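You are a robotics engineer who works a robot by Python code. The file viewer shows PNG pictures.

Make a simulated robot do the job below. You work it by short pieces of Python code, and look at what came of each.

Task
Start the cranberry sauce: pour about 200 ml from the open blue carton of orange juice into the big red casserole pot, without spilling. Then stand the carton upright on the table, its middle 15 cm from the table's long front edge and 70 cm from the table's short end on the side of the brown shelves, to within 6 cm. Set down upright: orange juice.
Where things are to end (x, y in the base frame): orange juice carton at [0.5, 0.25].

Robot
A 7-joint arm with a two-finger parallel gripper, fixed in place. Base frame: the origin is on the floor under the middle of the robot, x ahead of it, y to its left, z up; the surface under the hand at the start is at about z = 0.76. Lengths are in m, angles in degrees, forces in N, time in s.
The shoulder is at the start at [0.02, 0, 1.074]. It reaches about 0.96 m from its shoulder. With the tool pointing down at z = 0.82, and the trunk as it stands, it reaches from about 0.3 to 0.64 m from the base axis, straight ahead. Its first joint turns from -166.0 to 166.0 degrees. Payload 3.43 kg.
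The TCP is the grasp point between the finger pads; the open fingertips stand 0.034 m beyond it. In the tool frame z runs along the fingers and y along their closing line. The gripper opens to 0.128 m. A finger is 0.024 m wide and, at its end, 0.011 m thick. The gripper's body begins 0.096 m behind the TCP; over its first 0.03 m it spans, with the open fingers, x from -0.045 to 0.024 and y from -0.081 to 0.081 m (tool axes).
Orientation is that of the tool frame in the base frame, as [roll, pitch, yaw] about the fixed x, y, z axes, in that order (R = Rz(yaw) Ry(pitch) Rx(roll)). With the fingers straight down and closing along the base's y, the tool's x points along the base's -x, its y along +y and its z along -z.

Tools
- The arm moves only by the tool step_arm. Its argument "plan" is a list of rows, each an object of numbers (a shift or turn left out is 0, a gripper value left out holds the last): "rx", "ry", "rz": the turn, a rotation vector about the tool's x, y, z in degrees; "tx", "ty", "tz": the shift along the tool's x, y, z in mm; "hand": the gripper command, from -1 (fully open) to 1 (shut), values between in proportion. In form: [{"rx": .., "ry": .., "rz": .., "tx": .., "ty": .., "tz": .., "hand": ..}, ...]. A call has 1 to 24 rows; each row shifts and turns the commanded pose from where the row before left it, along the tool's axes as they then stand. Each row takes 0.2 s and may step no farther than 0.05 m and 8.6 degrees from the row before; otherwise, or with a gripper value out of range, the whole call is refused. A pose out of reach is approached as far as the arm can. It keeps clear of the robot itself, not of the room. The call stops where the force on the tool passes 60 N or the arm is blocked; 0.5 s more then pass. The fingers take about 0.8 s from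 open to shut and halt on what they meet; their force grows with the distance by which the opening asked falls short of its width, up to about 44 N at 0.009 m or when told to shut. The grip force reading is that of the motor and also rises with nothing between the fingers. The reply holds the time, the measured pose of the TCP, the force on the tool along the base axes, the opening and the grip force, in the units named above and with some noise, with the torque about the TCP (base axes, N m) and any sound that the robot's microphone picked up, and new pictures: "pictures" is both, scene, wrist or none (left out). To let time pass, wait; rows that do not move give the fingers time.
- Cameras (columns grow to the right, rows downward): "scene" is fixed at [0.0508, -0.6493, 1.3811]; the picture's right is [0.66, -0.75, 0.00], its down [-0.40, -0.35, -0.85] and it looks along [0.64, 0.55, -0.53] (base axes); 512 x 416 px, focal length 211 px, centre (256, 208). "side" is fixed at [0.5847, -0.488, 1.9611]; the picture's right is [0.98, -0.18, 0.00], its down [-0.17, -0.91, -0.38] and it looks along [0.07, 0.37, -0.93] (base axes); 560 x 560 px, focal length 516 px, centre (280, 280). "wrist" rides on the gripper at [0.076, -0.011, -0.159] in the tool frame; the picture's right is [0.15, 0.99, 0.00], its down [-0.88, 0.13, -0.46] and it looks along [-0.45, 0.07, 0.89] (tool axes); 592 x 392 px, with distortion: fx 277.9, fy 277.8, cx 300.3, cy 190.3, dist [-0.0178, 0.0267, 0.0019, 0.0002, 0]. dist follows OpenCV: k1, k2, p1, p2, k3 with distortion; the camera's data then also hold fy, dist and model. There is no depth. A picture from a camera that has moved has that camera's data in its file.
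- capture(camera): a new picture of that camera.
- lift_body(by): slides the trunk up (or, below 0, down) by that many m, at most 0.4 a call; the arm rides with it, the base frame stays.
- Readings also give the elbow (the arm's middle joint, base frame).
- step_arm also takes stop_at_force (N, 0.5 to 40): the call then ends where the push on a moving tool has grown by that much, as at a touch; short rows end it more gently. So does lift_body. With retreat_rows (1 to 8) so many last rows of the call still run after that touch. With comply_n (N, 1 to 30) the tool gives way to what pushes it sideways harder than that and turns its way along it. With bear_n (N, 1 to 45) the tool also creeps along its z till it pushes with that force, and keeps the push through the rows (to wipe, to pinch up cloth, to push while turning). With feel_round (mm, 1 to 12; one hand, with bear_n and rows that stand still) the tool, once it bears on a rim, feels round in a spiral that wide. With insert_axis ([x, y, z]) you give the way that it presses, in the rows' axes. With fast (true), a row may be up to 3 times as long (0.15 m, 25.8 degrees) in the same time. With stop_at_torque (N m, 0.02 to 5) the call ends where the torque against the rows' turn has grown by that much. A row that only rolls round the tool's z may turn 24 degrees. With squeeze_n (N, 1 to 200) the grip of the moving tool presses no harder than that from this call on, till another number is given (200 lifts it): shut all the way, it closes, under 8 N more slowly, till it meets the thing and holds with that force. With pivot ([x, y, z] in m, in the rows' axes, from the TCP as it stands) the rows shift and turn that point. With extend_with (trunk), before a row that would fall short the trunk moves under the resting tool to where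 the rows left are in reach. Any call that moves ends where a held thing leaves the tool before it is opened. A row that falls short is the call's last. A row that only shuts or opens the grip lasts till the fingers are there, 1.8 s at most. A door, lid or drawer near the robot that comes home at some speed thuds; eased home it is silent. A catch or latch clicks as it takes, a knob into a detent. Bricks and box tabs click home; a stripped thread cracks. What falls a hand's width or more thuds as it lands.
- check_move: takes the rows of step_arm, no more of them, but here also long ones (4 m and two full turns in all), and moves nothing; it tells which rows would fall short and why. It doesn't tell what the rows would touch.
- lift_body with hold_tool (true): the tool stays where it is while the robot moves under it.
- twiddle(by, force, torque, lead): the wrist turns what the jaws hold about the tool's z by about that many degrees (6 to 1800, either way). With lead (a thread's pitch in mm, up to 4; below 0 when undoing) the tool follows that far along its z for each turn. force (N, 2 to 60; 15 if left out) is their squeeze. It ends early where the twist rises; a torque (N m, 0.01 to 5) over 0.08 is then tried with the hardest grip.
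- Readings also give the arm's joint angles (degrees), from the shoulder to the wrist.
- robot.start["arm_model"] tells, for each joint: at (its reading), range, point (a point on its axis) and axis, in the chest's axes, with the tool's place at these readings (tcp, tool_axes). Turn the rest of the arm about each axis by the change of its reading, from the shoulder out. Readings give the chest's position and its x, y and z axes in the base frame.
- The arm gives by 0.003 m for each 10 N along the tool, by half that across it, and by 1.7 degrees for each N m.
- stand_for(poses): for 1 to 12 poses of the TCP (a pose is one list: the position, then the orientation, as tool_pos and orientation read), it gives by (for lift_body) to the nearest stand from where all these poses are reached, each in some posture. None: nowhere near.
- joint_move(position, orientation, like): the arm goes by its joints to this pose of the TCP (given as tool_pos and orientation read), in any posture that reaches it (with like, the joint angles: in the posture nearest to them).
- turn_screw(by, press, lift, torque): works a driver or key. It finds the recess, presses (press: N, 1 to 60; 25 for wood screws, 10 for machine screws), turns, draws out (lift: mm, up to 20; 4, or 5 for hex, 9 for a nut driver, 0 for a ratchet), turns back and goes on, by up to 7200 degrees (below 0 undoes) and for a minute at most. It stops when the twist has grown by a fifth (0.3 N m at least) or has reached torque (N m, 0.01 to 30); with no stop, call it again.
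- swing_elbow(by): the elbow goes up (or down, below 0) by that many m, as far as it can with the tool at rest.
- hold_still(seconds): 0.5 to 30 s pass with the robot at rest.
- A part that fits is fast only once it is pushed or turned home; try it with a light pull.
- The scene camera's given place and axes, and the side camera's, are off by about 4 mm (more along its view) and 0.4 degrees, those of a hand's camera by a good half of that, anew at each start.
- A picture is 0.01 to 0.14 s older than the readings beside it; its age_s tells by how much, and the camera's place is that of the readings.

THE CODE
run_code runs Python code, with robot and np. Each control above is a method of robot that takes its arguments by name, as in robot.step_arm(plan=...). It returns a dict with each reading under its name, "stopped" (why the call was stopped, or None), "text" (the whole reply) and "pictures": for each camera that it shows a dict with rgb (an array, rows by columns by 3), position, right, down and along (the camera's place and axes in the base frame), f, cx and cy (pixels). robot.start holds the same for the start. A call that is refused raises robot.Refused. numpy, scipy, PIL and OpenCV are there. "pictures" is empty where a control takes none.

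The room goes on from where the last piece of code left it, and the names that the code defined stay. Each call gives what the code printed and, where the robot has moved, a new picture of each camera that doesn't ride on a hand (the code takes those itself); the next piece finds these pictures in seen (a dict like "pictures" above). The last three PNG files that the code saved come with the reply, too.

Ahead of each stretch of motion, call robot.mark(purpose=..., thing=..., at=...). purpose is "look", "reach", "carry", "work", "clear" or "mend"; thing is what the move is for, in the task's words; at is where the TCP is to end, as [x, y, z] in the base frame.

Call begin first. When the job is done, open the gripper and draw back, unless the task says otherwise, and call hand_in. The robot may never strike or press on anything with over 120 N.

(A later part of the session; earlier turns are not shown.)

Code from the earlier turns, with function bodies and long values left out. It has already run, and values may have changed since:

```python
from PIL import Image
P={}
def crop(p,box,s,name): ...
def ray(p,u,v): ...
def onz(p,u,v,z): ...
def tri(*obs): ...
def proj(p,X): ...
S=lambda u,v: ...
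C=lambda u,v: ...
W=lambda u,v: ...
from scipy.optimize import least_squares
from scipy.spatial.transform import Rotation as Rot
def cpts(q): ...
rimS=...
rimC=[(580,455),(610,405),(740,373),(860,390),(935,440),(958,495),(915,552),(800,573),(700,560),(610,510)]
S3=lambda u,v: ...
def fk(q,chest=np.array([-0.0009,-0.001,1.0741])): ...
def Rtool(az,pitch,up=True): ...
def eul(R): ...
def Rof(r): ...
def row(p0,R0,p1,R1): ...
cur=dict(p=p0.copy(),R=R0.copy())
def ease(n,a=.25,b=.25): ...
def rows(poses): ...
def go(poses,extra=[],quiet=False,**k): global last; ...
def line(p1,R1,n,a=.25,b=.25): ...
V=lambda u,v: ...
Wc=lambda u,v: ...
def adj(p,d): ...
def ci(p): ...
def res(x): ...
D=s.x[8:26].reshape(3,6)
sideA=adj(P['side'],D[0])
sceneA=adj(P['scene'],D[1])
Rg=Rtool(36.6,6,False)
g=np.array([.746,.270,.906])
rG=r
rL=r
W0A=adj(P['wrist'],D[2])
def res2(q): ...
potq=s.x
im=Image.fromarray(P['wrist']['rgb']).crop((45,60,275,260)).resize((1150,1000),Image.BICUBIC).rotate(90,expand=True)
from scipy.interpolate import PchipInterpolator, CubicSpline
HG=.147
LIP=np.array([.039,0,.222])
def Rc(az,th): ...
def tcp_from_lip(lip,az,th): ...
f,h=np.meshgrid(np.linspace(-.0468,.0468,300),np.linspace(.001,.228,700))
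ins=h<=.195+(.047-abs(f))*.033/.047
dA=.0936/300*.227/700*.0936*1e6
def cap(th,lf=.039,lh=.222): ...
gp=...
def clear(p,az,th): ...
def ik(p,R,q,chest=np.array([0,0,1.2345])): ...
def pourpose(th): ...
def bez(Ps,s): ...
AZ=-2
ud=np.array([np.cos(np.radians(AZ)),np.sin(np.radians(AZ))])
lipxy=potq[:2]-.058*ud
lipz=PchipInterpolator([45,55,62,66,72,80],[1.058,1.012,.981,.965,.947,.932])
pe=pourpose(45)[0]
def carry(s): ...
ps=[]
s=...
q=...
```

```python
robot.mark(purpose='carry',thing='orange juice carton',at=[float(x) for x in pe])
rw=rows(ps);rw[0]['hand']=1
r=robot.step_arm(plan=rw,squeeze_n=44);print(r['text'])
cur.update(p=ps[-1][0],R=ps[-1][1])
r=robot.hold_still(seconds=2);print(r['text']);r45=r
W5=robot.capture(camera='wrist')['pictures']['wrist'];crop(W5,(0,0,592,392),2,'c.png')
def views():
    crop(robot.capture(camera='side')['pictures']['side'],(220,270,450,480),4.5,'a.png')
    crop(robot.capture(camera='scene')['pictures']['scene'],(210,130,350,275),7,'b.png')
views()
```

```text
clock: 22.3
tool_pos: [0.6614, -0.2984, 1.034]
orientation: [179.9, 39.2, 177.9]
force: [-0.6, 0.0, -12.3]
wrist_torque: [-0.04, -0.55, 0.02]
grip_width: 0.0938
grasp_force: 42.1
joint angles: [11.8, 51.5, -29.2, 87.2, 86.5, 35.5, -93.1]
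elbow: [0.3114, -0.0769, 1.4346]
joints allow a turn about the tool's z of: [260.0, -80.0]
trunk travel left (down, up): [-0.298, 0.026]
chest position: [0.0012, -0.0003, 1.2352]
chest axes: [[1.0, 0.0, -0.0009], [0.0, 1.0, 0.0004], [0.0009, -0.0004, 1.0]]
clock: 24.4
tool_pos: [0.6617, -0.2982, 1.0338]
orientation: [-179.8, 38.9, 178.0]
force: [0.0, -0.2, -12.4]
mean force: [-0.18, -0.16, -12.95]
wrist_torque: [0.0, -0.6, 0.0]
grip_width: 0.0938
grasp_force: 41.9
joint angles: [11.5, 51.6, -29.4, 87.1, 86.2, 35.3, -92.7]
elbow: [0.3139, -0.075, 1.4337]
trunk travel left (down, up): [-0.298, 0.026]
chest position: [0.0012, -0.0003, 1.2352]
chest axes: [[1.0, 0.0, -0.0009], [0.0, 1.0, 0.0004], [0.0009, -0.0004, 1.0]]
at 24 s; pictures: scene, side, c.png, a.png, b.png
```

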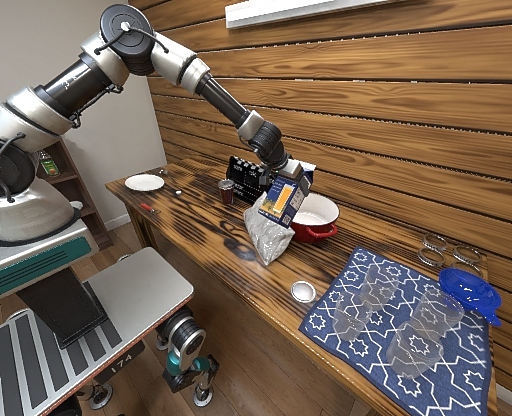

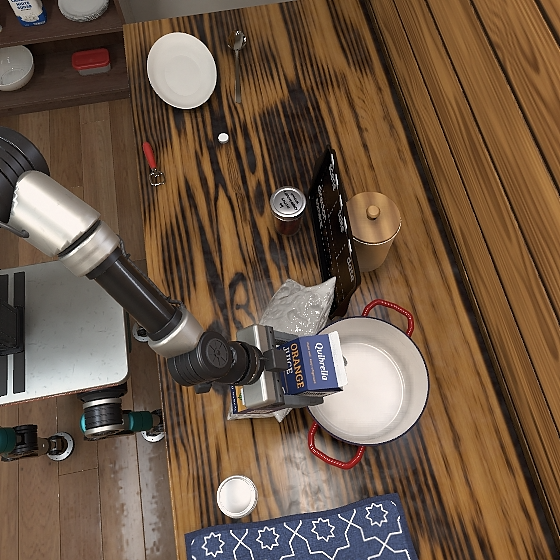

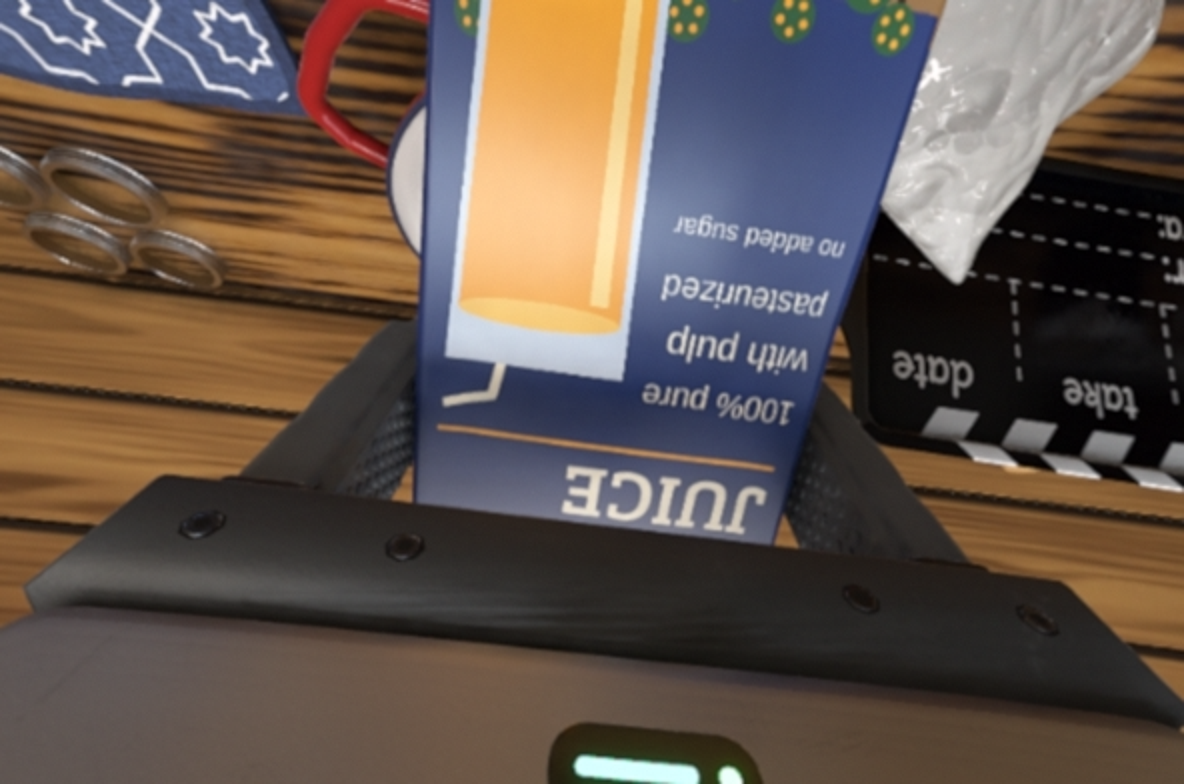

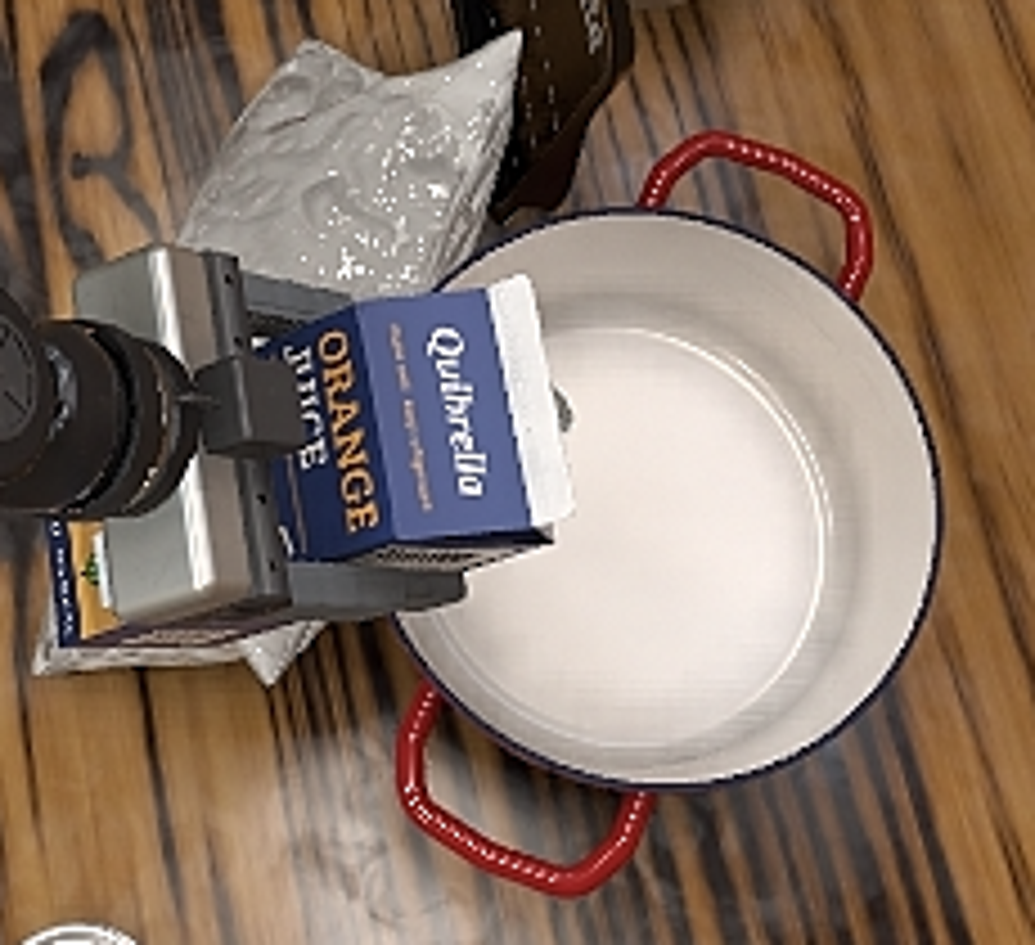

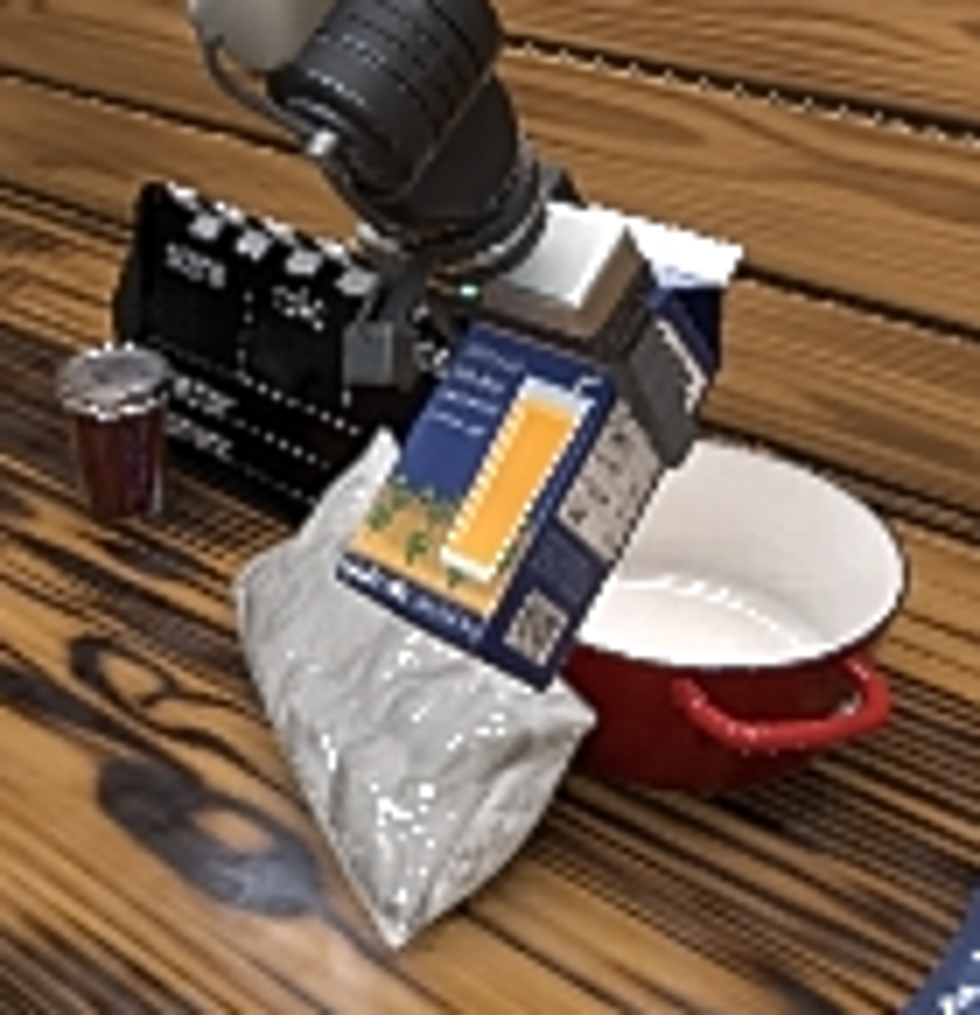

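```python
yy,xx=np.mgrid[:560,:560];pm=((xx-362)**2+(yy-384)**2<52**2)&(xx>335)
def orange(p):
    a=p['rgb'].astype(int);return int((pm&(a[...,0]-a[...,2]>70)&(a[...,0]>120)).sum())
def tilt(t0,t1,n,a=.25,b=.25,**k): return go([pourpose(t0+(t1-t0)*s) for s in ease(n,a,b)],**k)
print(orange(seen['side']))
robot.mark(purpose='work',thing='orange juice into the red casserole pot',at=[float(x) for x in pourpose(69)[0]])
TH=45;log=[]
for t1,n in [(58,10),(62,5),(65,5)]:
    r=tilt(TH,t1,n,.25,.5,quiet=True,pictures='scene');TH=t1
    pic=r['pictures'].get('side') or robot.capture(camera='side')['pictures']['side']
    o=orange(pic);print(TH,r['clock'],r['tool_pos'],r['orientation'],r['force'],r['wrist_torque'],o,r['stopped'])
    if o>15 or r['stopped']: break
r=robot.hold_still(seconds=1.5);print(r['text']);views()
```

```text
0
58 27.4 [0.6568, -0.2968, 0.9928] [180.0, 26.0, 177.7] [0.0, 0.5, -12.7] [-0.01, -0.69, 0.03] 0 None
62 29.0 [0.657, -0.2964, 0.9811] [-179.9, 21.9, 178.0] [-0.1, 0.3, -12.6] [-0.02, -0.67, 0.03] 0 None
65 30.5 [0.6551, -0.2963, 0.9744] [-179.8, 18.9, 178.0] [0.2, 0.0, -14.0] [-0.04, -0.68, 0.0] 0 None
clock: 32.1
tool_pos: [0.6551, -0.2963, 0.9742]
orientation: [-179.8, 18.9, 178.0]
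force: [-0.3, -0.3, -13.2]
mean force: [0.04, -0.01, -12.74]
wrist_torque: [-0.04, -0.67, 0.0]
grip_width: 0.0938
grasp_force: 42.3
joint angles: [6.6, 65.3, -40.7, 68.5, 61.3, 49.4, -59.3]
elbow: [0.3575, -0.0596, 1.3609]
trunk travel left (down, up): [-0.298, 0.026]
chest position: [0.0012, -0.0003, 1.2352]
chest axes: [[1.0, 0.0, -0.0009], [0.0, 1.0, 0.0004], [0.0009, -0.0004, 1.0]]
at 33 s; pictures: scene, side, a.png, b.png
```

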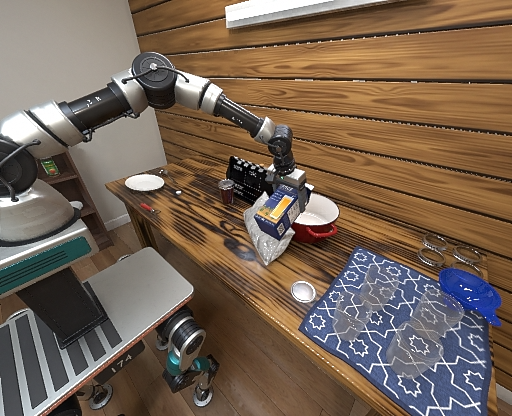

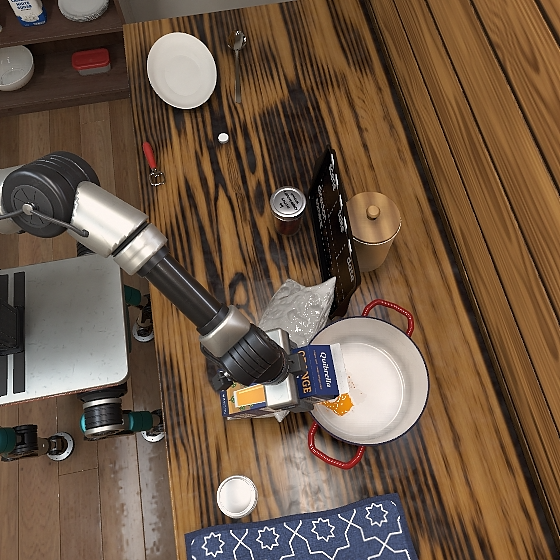

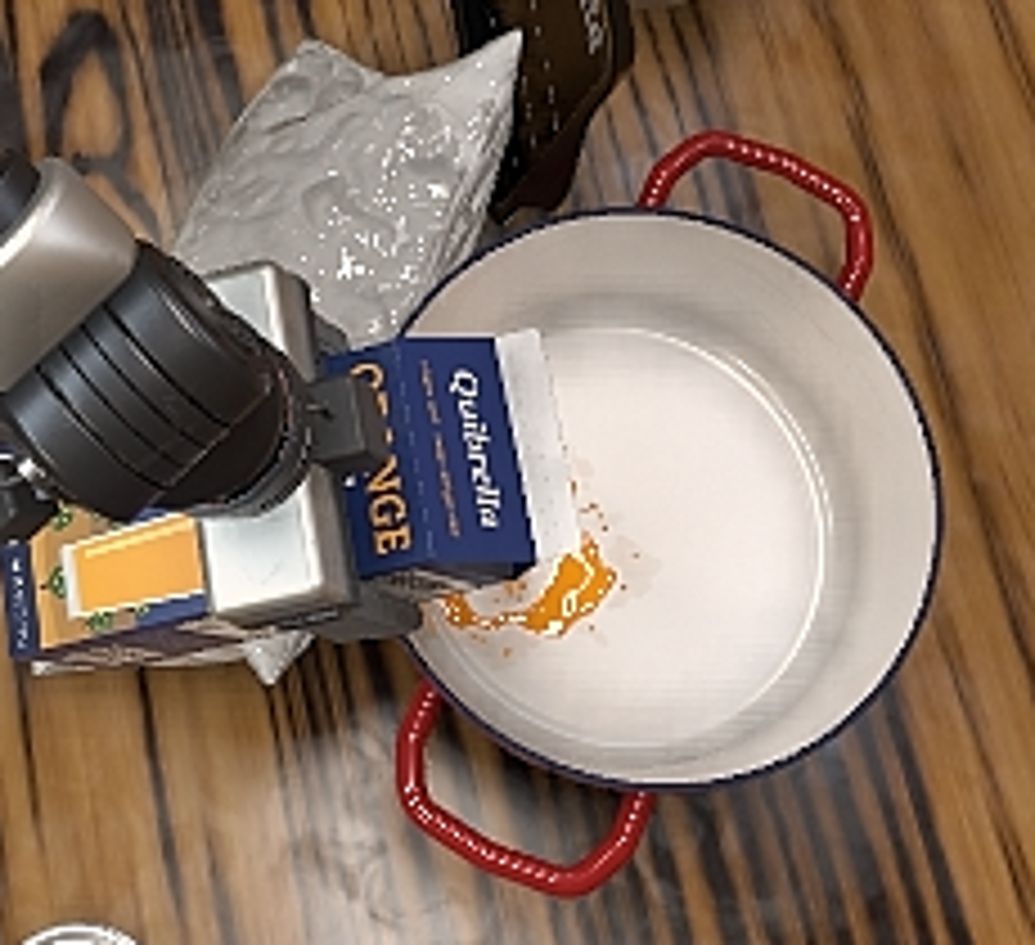

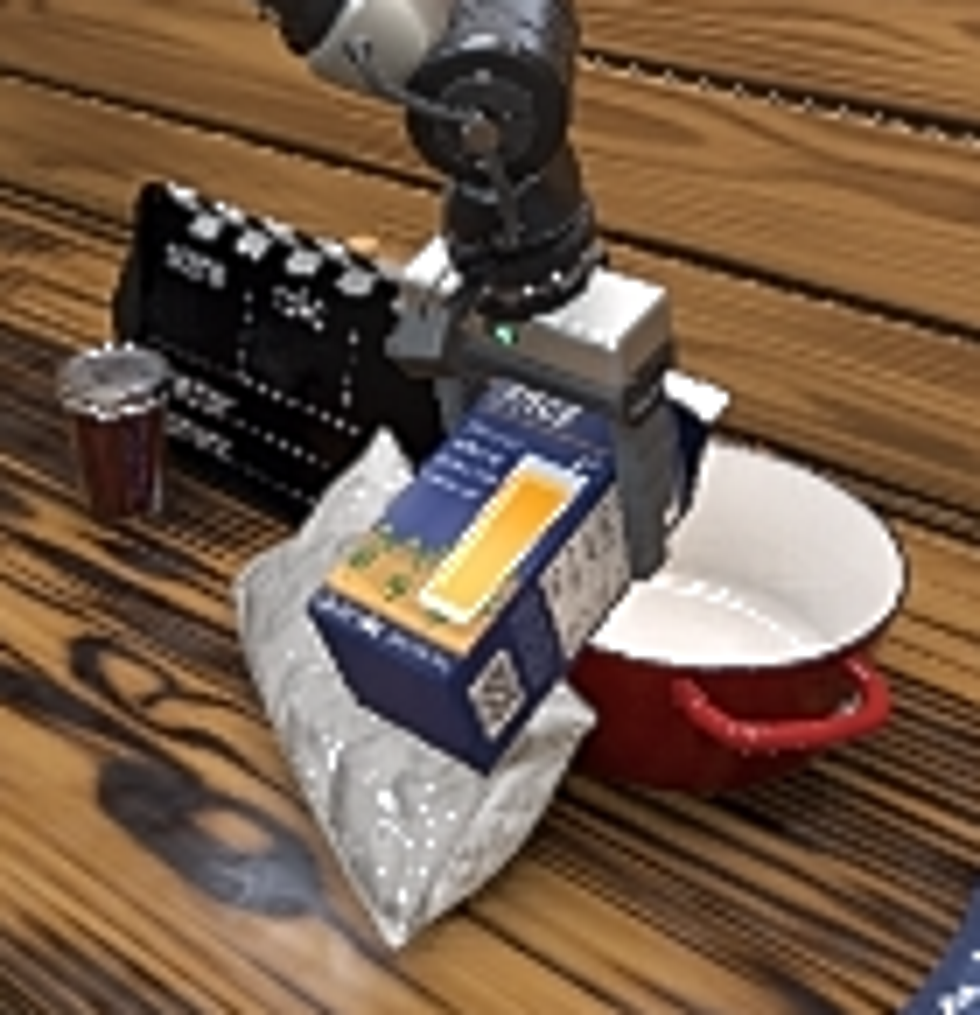

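```python
B=12.84
r=tilt(65,70,6,.3,.4,quiet=True);TH=70;print(r['clock'],r['orientation'],r['force'],r['stopped'])
L=[]
for i in range(5):
    r=robot.hold_still(seconds=1);L.append(B+r['mean force'][2]);print(r['clock'],r['mean force'],r['wrist_torque'],round(L[-1],2))
    if len(L)>1 and np.mean(L[-2:])>1.8 or L[-1]>2.1:
        r=tilt(70,58,5,.2,.4);TH=58;break
views()
```

```text
37.6 [-180.0, 14.3, 177.7] [-0.5, -1.2, -12.2] None
38.7 [0.1, 0.04, -12.27] [0.0, -0.65, 0.01] 0.57
39.8 [0.16, 0.28, -12.02] [-0.03, -0.7, 0.03] 0.82
40.8 [0.02, -0.01, -11.59] [-0.06, -0.64, 0.01] 1.25
41.9 [-0.14, -0.02, -11.57] [-0.04, -0.64, 0.05] 1.27
42.9 [-0.16, -0.07, -11.43] [-0.01, -0.63, 0.01] 1.41
at 43 s; pictures: scene, side, a.png, b.png
```

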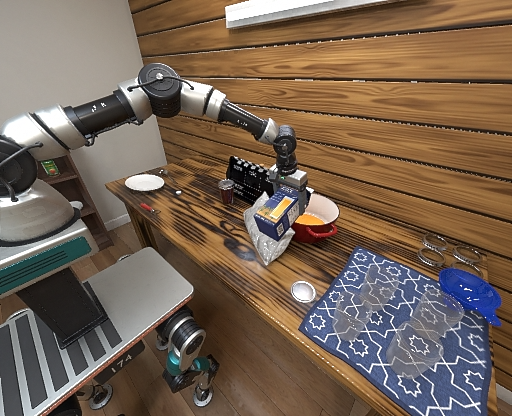

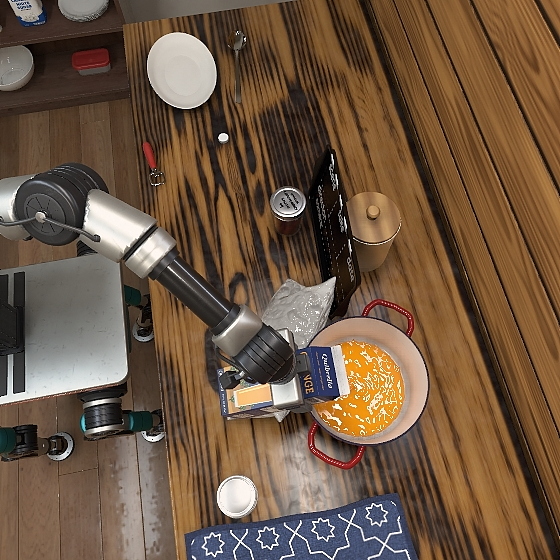

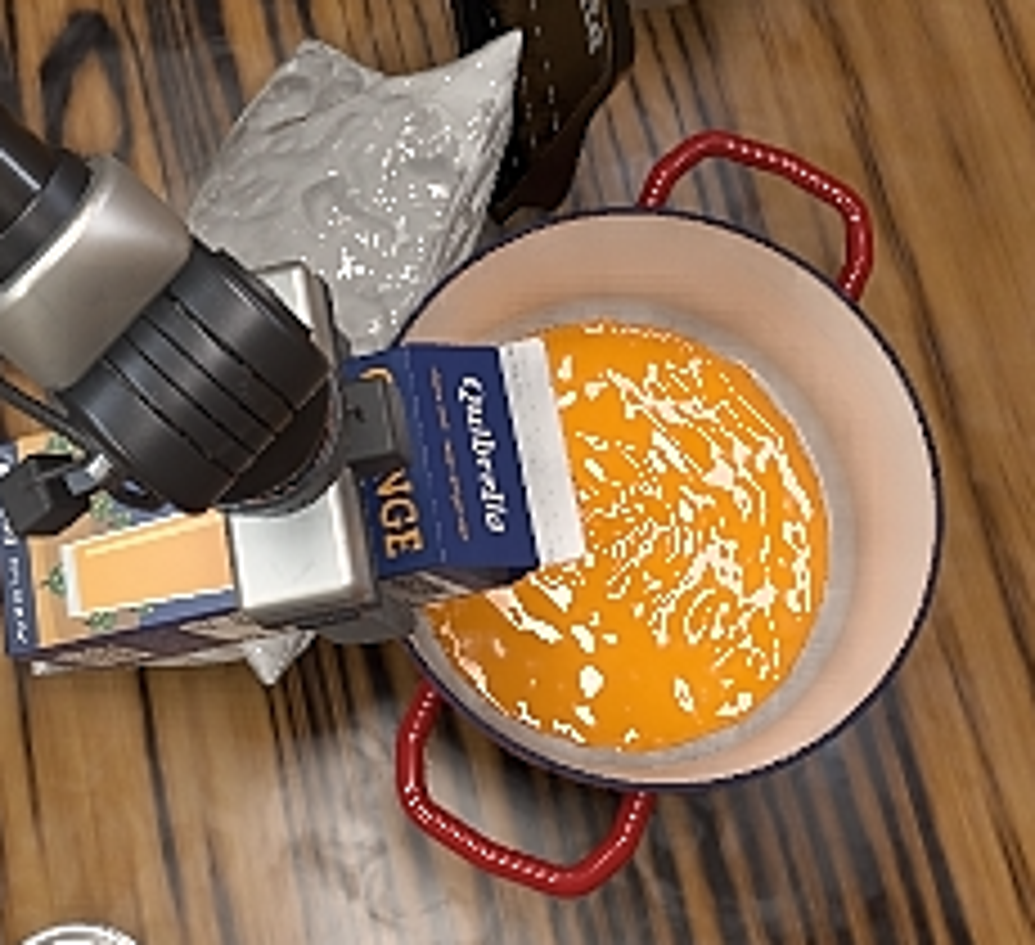

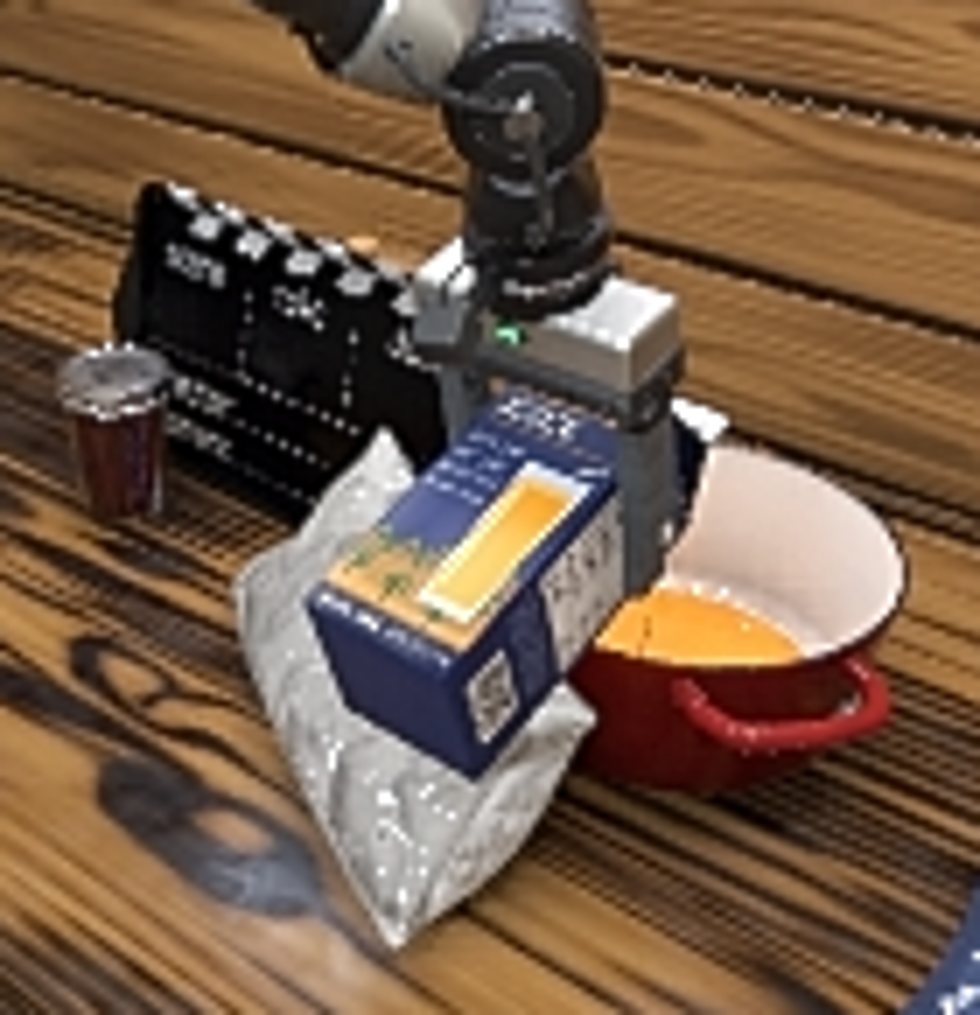

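```python
T=[38.2,39.3,40.3,41.4,42.4]
def fitflow():
    t=np.array(T)-37.3
    m=lambda x,t:x[0]-x[1]/(1+t/x[2])**1.5
    s=least_squares(lambda x:np.r_[(m(x,t)-L)/.12,(x[0]-2.3)/.3],[2.3,2.,7.])
    return float(m(s.x,t[-1]+1.0)),s.x
for i in range(6):
    r=robot.hold_still(seconds=1);L.append(B+r['mean force'][2]);T.append(r['clock']-.5);e,x=fitflow()
    print(r['clock'],r['mean force'],round(L[-1],2),round(e,2),x.round(2))
    if i>=1 and e>2.0:
        r=tilt(70,58,6,.2,.4);TH=58
        r=robot.hold_still(seconds=3);print(r['mean force'],B+r['mean force'][2]);break
views()
```

```text
47.9 [-0.04, 0.07, -11.19] 1.65 1.76 [2.13 1.96 5.47]
49.0 [0.04, 0.19, -11.08] 1.76 1.79 [2.13 1.96 5.46]
50.0 [0.02, -0.04, -11.19] 1.65 1.77 [2.03 1.89 4.83]
51.1 [-0.23, 0.07, -11.06] 1.78 1.8 [2.04 1.9  4.85]
52.1 [0.09, -0.12, -11.04] 1.8 1.81 [2.04 1.9  4.87]
53.2 [0.08, 0.06, -10.93] 1.91 1.85 [2.08 1.91 5.27]
at 54 s; pictures: scene, side, a.png, b.png
```

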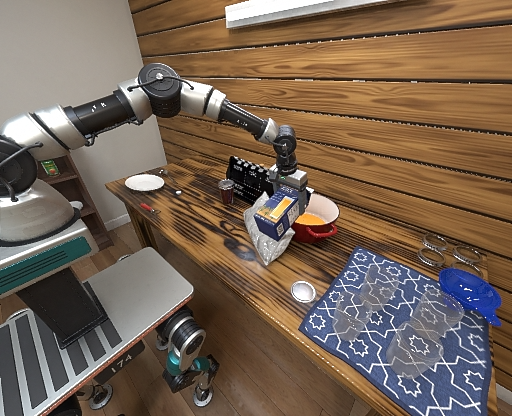

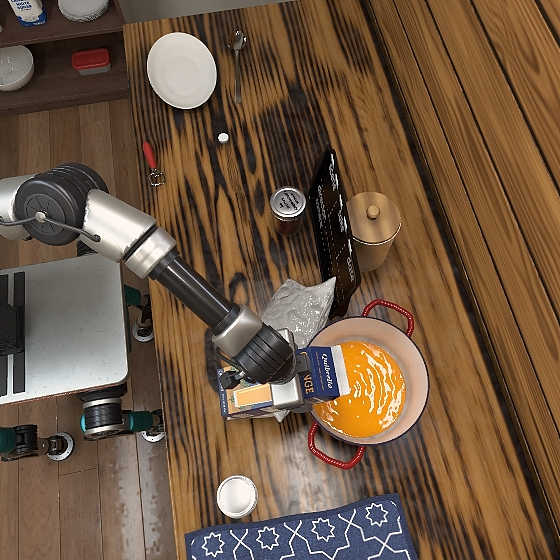

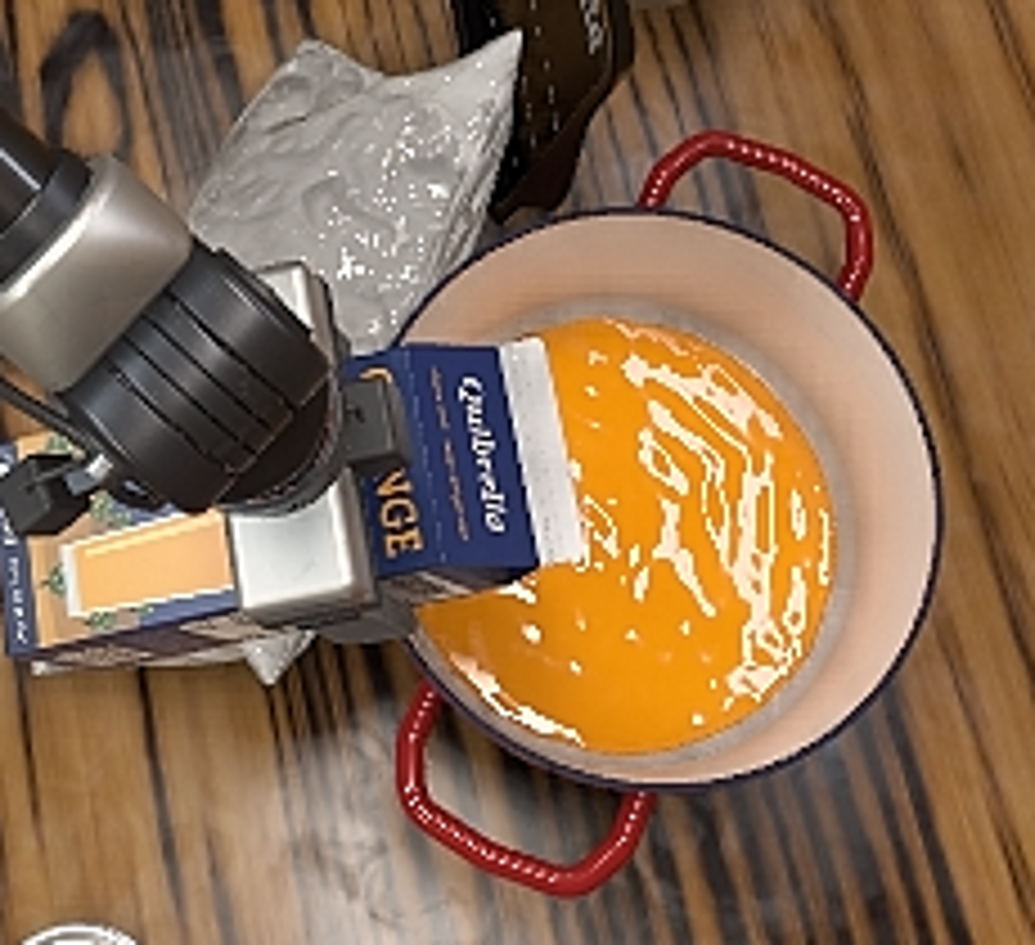

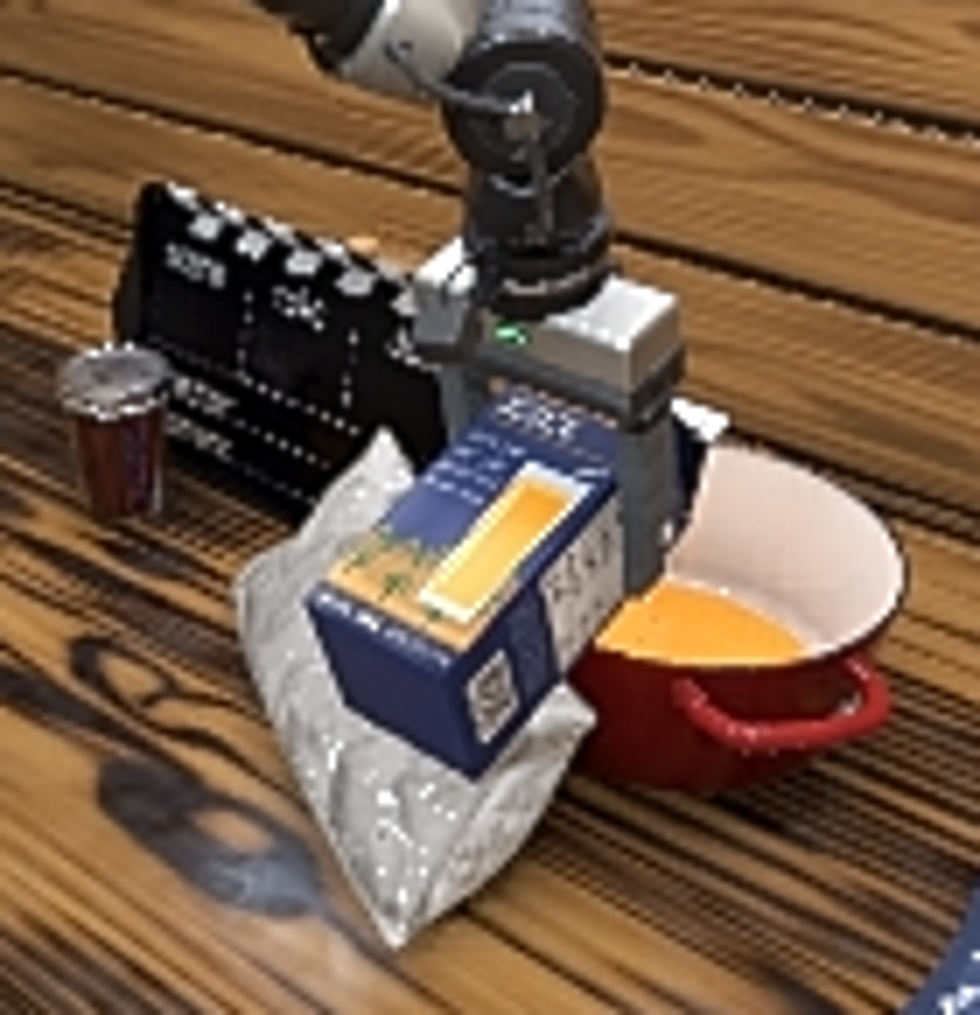

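```python
r=tilt(70,71,2,.5,.5,quiet=True);print(r['clock'],r['orientation'])
r=robot.hold_still(seconds=1.6);print(r['clock'],r['orientation'],B+r['mean force'][2])
robot.mark(purpose='work',thing='orange juice carton, tipped back over the pot',at=[float(x) for x in pourpose(45)[0]])
r=tilt(71,45,12,.25,.35);TH=45
r=robot.hold_still(seconds=3);print(r['mean force'],B+r['mean force'][2]);rB=r
views()
W6=robot.capture(camera='wrist')['pictures']['wrist'];crop(W6,(0,0,592,392),2,'c.png')
```

```text
58.1 [-179.9, 12.9, 177.8]
59.8 [-179.9, 12.9, 177.8] 1.959999999999999
clock: 62.6
tool_pos: [0.6607, -0.2972, 1.0338]
orientation: [179.7, 38.6, 177.8]
force: [0.1, -0.5, -9.9]
wrist_torque: [0.0, -0.57, -0.02]
grip_width: 0.0938
grasp_force: 41.6
joint angles: [12.8, 51.0, -27.7, 86.9, 84.1, 34.8, -91.6]
elbow: [0.3101, -0.0823, 1.4333]
joints allow a turn about the tool's z of: [260.0, -80.0]
trunk travel left (down, up): [-0.298, 0.026]
chest position: [0.0011, -0.0002, 1.2349]
chest axes: [[1.0, 0.0, -0.0007], [0.0, 1.0, 0.0003], [0.0007, -0.0003, 1.0]]
[0.0, -0.04, -10.73] 2.1099999999999994
at 66 s; pictures: scene, side, a.png, b.png, c.png
```

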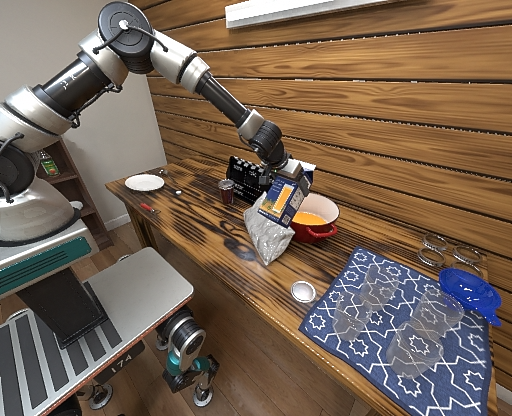

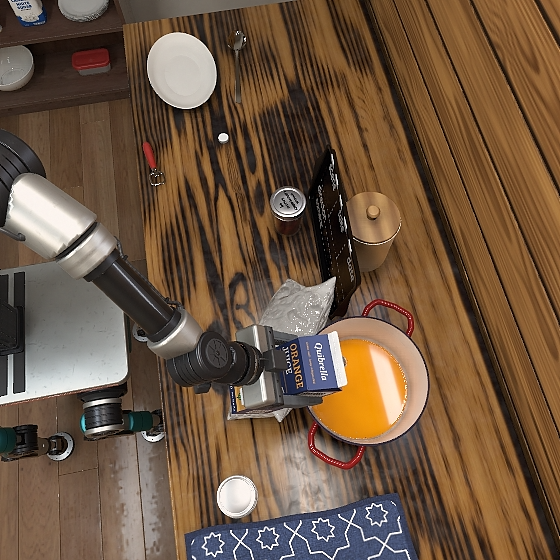

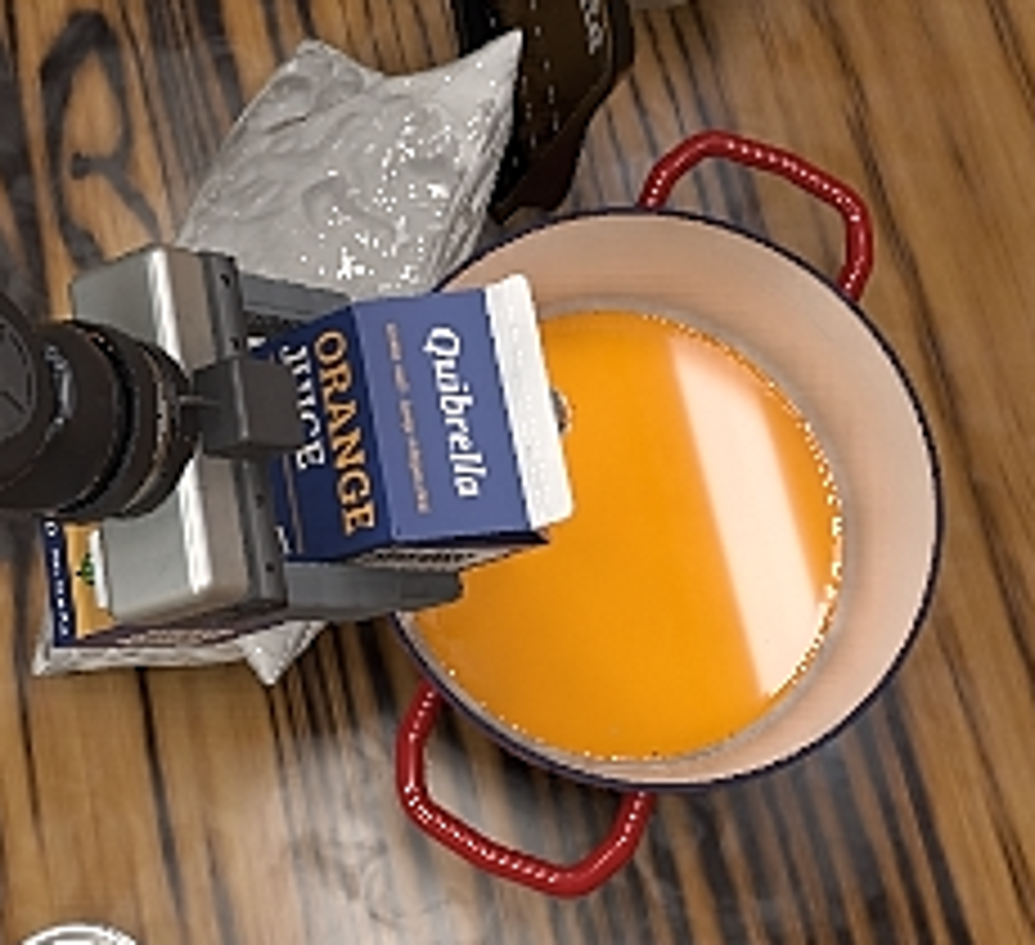

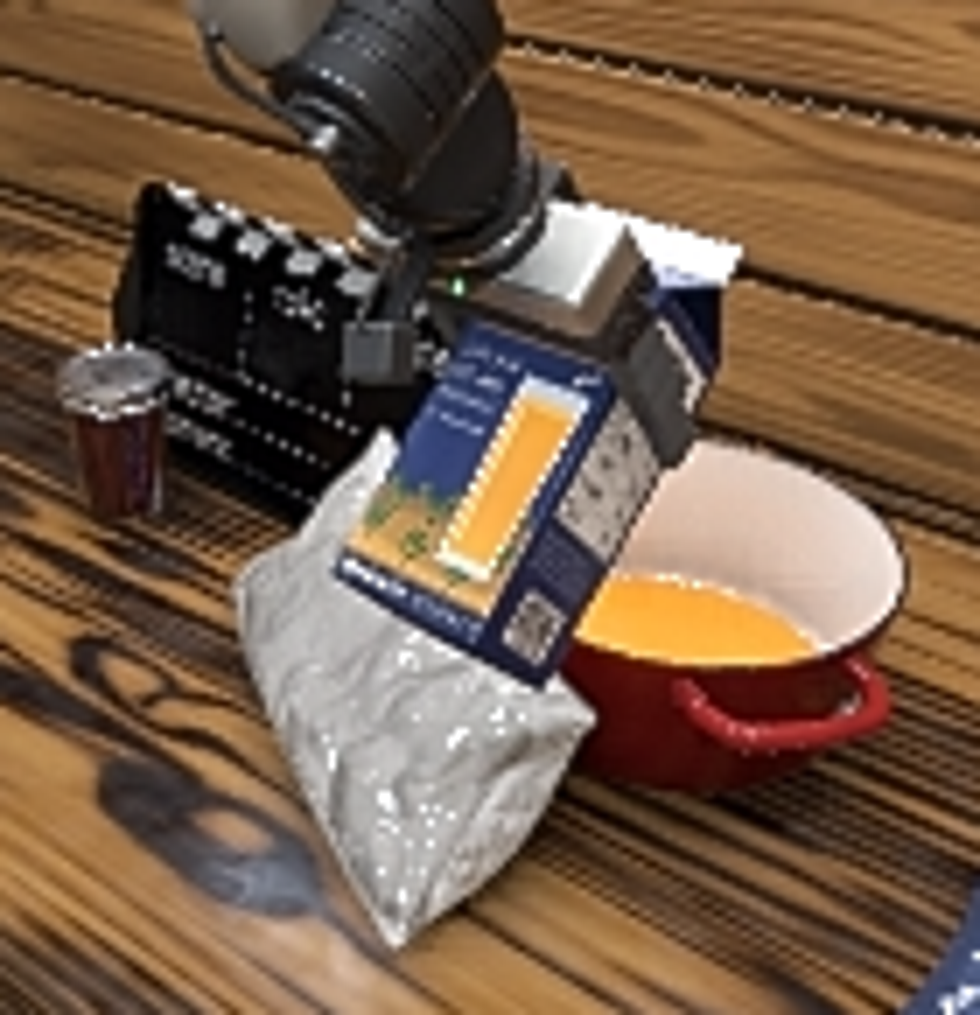

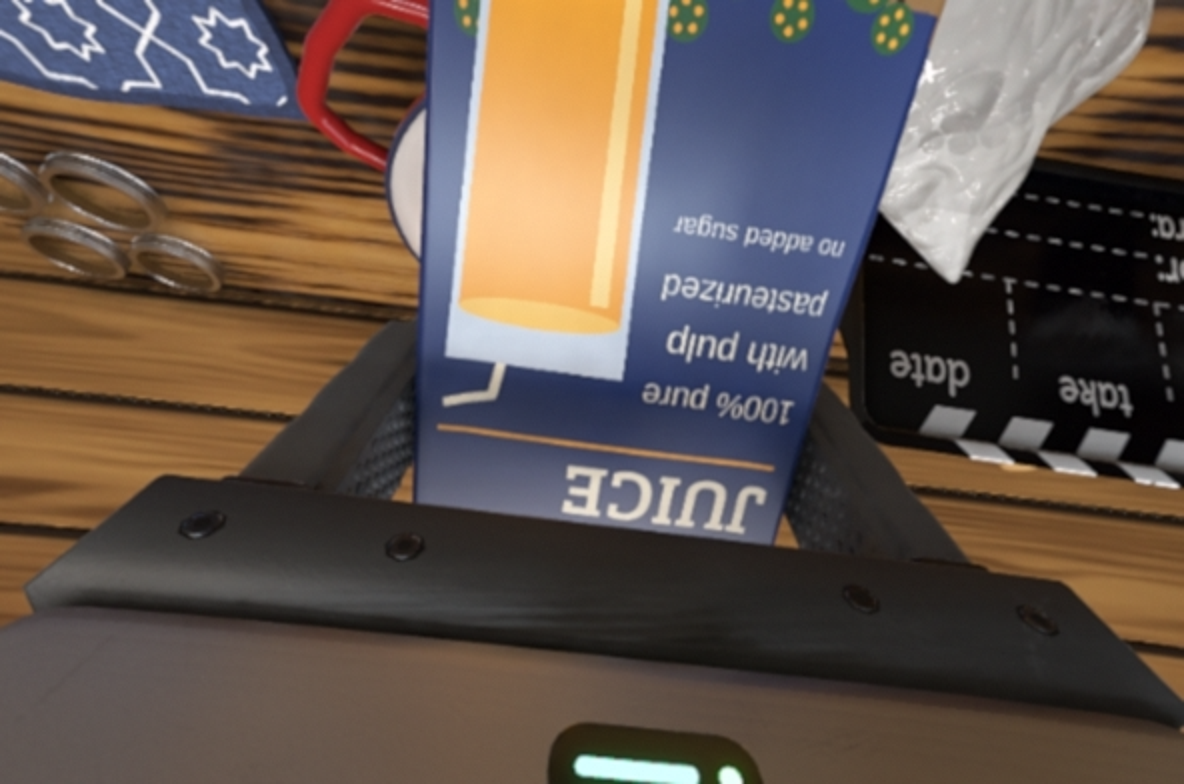

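```python
pt=np.array([.5,.25,.918])
def back(s,azE):
    p=bez([pe,[.60,-.29,1.09],[.58,-.05,1.09],[.5,.25,1.04],pt],s)
    az=float(PchipInterpolator([0,.5,.9,1],[AZ,24,azE-1.5,azE])(s))
    th=float(PchipInterpolator([0,.33,.65,1],[45,14,0,0])(s))
    return p,az,th
for azE in (40,55):
    ps=[];q=np.array(rB['joint angles'],float)
    for i,s in enumerate(ease(24,.22,.3)):
        p,az,th=back(s,azE);R=Rtool(az,6+th,False);ps.append((p,R));q=ik(p,R,q)
        if azE==55 or i==23: print(p.round(3),round(az),round(th),clear(p,az,th),q.round(0))
    print(azE,max(np.linalg.norm([x['tx'],x['ty'],x['tz']]) for x in rows(ps)),max(np.linalg.norm([x['rx'],x['ry'],x['rz']]) for x in rows(ps)),robot.check_move(plan=rows(ps))['text'])
    pd=pt-[0,0,.012]
    print(robot.check_move(plan=rows(ps[1::2]+[(pd,R),(pd-R[:,2]*.14+[0,0,.02],R)]))['text'])
```

```text
[0.5   0.25  0.918] 40 0 [0.011 0.438 0.228 0.771] [ -17.   75.   -0.  120.  157.   98. -186.]
40 43.39531270292434 5.786151492353767 every row is in reach
every row is in reach
[ 0.659 -0.297  1.034] -2 44 [0.024 0.063 0.14  0.895] [ 31.  47.  -0.  88.  66.  20. -89.]
[ 0.654 -0.296  1.039] -1 42 [0.025 0.066 0.143 0.897] [  32.   46.    0.   91.   78.   21. -101.]
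[ 0.646 -0.29   1.046] 1 38 [0.028 0.067 0.147 0.9  ] [  33.   45.   -0.   95.   93.   24. -118.]
[ 0.637 -0.279  1.053] 3 33 [0.032 0.068 0.151 0.904] [  34.   43.    0.  100.  106.   29. -133.]
[ 0.627 -0.261  1.06 ] 5 28 [0.038 0.065 0.154 0.908] [  35.   42.   -0.  105.  114.   36. -144.]
[ 0.617 -0.237  1.066] 8 23 [0.046 0.063 0.157 0.912] [  35.   42.   -0.  110.  120.   43. -152.]
[ 0.608 -0.208  1.069] 10 19 [0.055 0.065 0.163 0.915] [  34.   42.   -0.  115.  124.   50. -158.]
[ 0.599 -0.175  1.071] 13 15 [0.066 0.074 0.165 0.917] [  33.   42.   -0.  119.  126.   56. -163.]
[ 0.589 -0.139  1.071] 16 12 [0.08  0.091 0.162 0.918] [  31.   42.   -0.  122.  128.   62. -167.]
[ 0.58 -0.1   1.07] 19 9 [0.109 0.116 0.163 0.917] [  28.   44.   -0.  126.  130.   68. -171.]
[ 0.571 -0.059  1.066] 22 6 [0.152 0.147 0.167 0.915] [  25.   45.   -0.  128.  132.   74. -175.]
[ 0.562 -0.017  1.061] 25 3 [0.152 0.184 0.173 0.912] [  21.   48.    0.  130.  133.   79. -178.]
[0.553 0.025 1.054] 29 1 [0.146 0.224 0.178 0.906] [  17.   50.    0.  131.  134.   83. -181.]
[0.543 0.066 1.045] 33 0 [0.138 0.266 0.185 0.898] [  13.   53.    0.  131.  134.   86. -182.]
[0.535 0.105 1.034] 38 0 [0.127 0.301 0.193 0.887] [   9.   55.    0.  130.  133.   87. -183.]
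[0.526 0.142 1.022] 43 0 [0.115 0.331 0.201 0.875] [   5.   57.   -0.  128.  133.   88. -184.]
[0.519 0.175 1.007] 47 0 [0.1   0.36  0.209 0.86 ] [   1.   60.   -0.  126.  132.   88. -184.]
[0.512 0.203 0.99 ] 50 0 [0.083 0.385 0.216 0.843] [  -2.   63.   -0.  124.  132.   88. -185.]
[0.507 0.224 0.973] 53 0 [0.066 0.405 0.221 0.826] [  -4.   65.   -0.  121.  132.   89. -185.]
[0.503 0.238 0.956] 54 0 [0.049 0.418 0.226 0.809] [  -6.   68.    0.  119.  133.   89. -186.]
[0.501 0.246 0.941] 55 0 [0.034 0.425 0.229 0.794] [  -7.   71.    0.  117.  133.   89. -186.]
[0.5   0.249 0.929] 55 0 [0.022 0.429 0.231 0.782] [  -8.   73.    0.  115.  133.   90. -186.]
[0.5   0.25  0.921] 55 0 [0.014 0.429 0.231 0.774] [  -8.   74.   -0.  114.  133.   90. -186.]
[0.5   0.25  0.918] 55 0 [0.011 0.429 0.231 0.771] [  -8.   75.    0.  114.  133.   90. -186.]
55 43.395312702924336 5.58017241470565 every row is in reach
every row is in reach
at 66 s; pictures: scene, side
```

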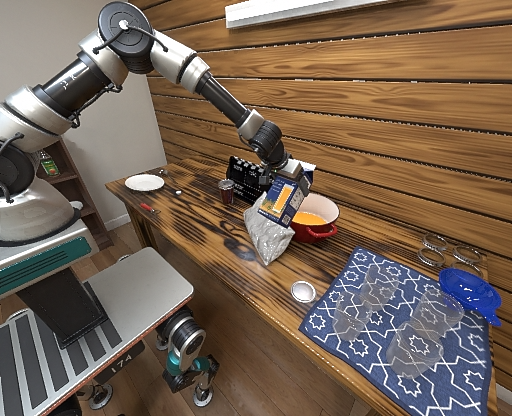

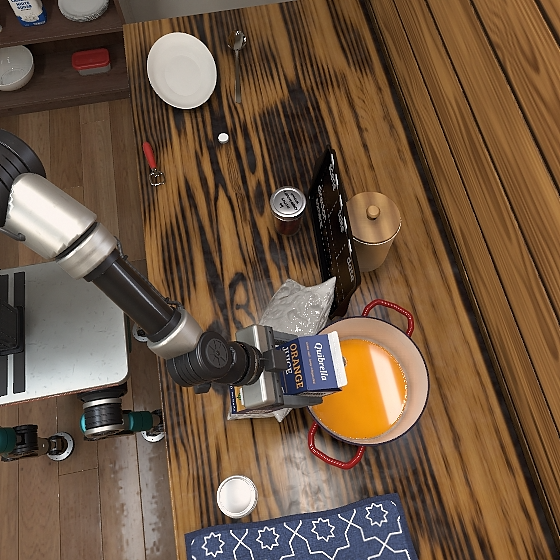

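```python
azE=50;ps=[]
for s in ease(24,.22,.3):
    p,az,th=back(s,azE);ps.append((p,Rtool(az,6+th,False)))
c=robot.check_move(plan=rows(ps))['text'];print(c)
assert c.startswith('every')
robot.mark(purpose='carry',thing='orange juice carton',at=[.5,.25,.908])
r=go(ps,pictures='wrist')
crop(r['pictures']['wrist'],(0,0,592,392),2,'c.png')
print('carton up',Rof(r)@Rof(rG).T@[0,0,1])
```

```text
every row is in reach
clock: 71.5
tool_pos: [0.4994, 0.2517, 0.9202]
orientation: [178.6, 83.9, -131.4]
force: [0.3, 0.9, -10.6]
wrist_torque: [-0.01, 0.01, 0.02]
grip_width: 0.0938
grasp_force: 42.1
joint angles: [-28.0, 76.5, -15.3, 116.8, 153.1, 101.9, -172.3]
elbow: [0.3415, 0.1605, 1.2852]
joints allow a turn about the tool's z of: [360.0, -10.0]
trunk travel left (down, up): [-0.298, 0.026]
chest position: [0.0015, -0.0005, 1.2343]
chest axes: [[1.0, 0.0, -0.0006], [0.0, 1.0, -0.0003], [0.0006, 0.0003, 1.0]]
carton up [ 0.00171632 -0.00375269  0.99999149]
at 72 s; pictures: scene, side, c.png
```

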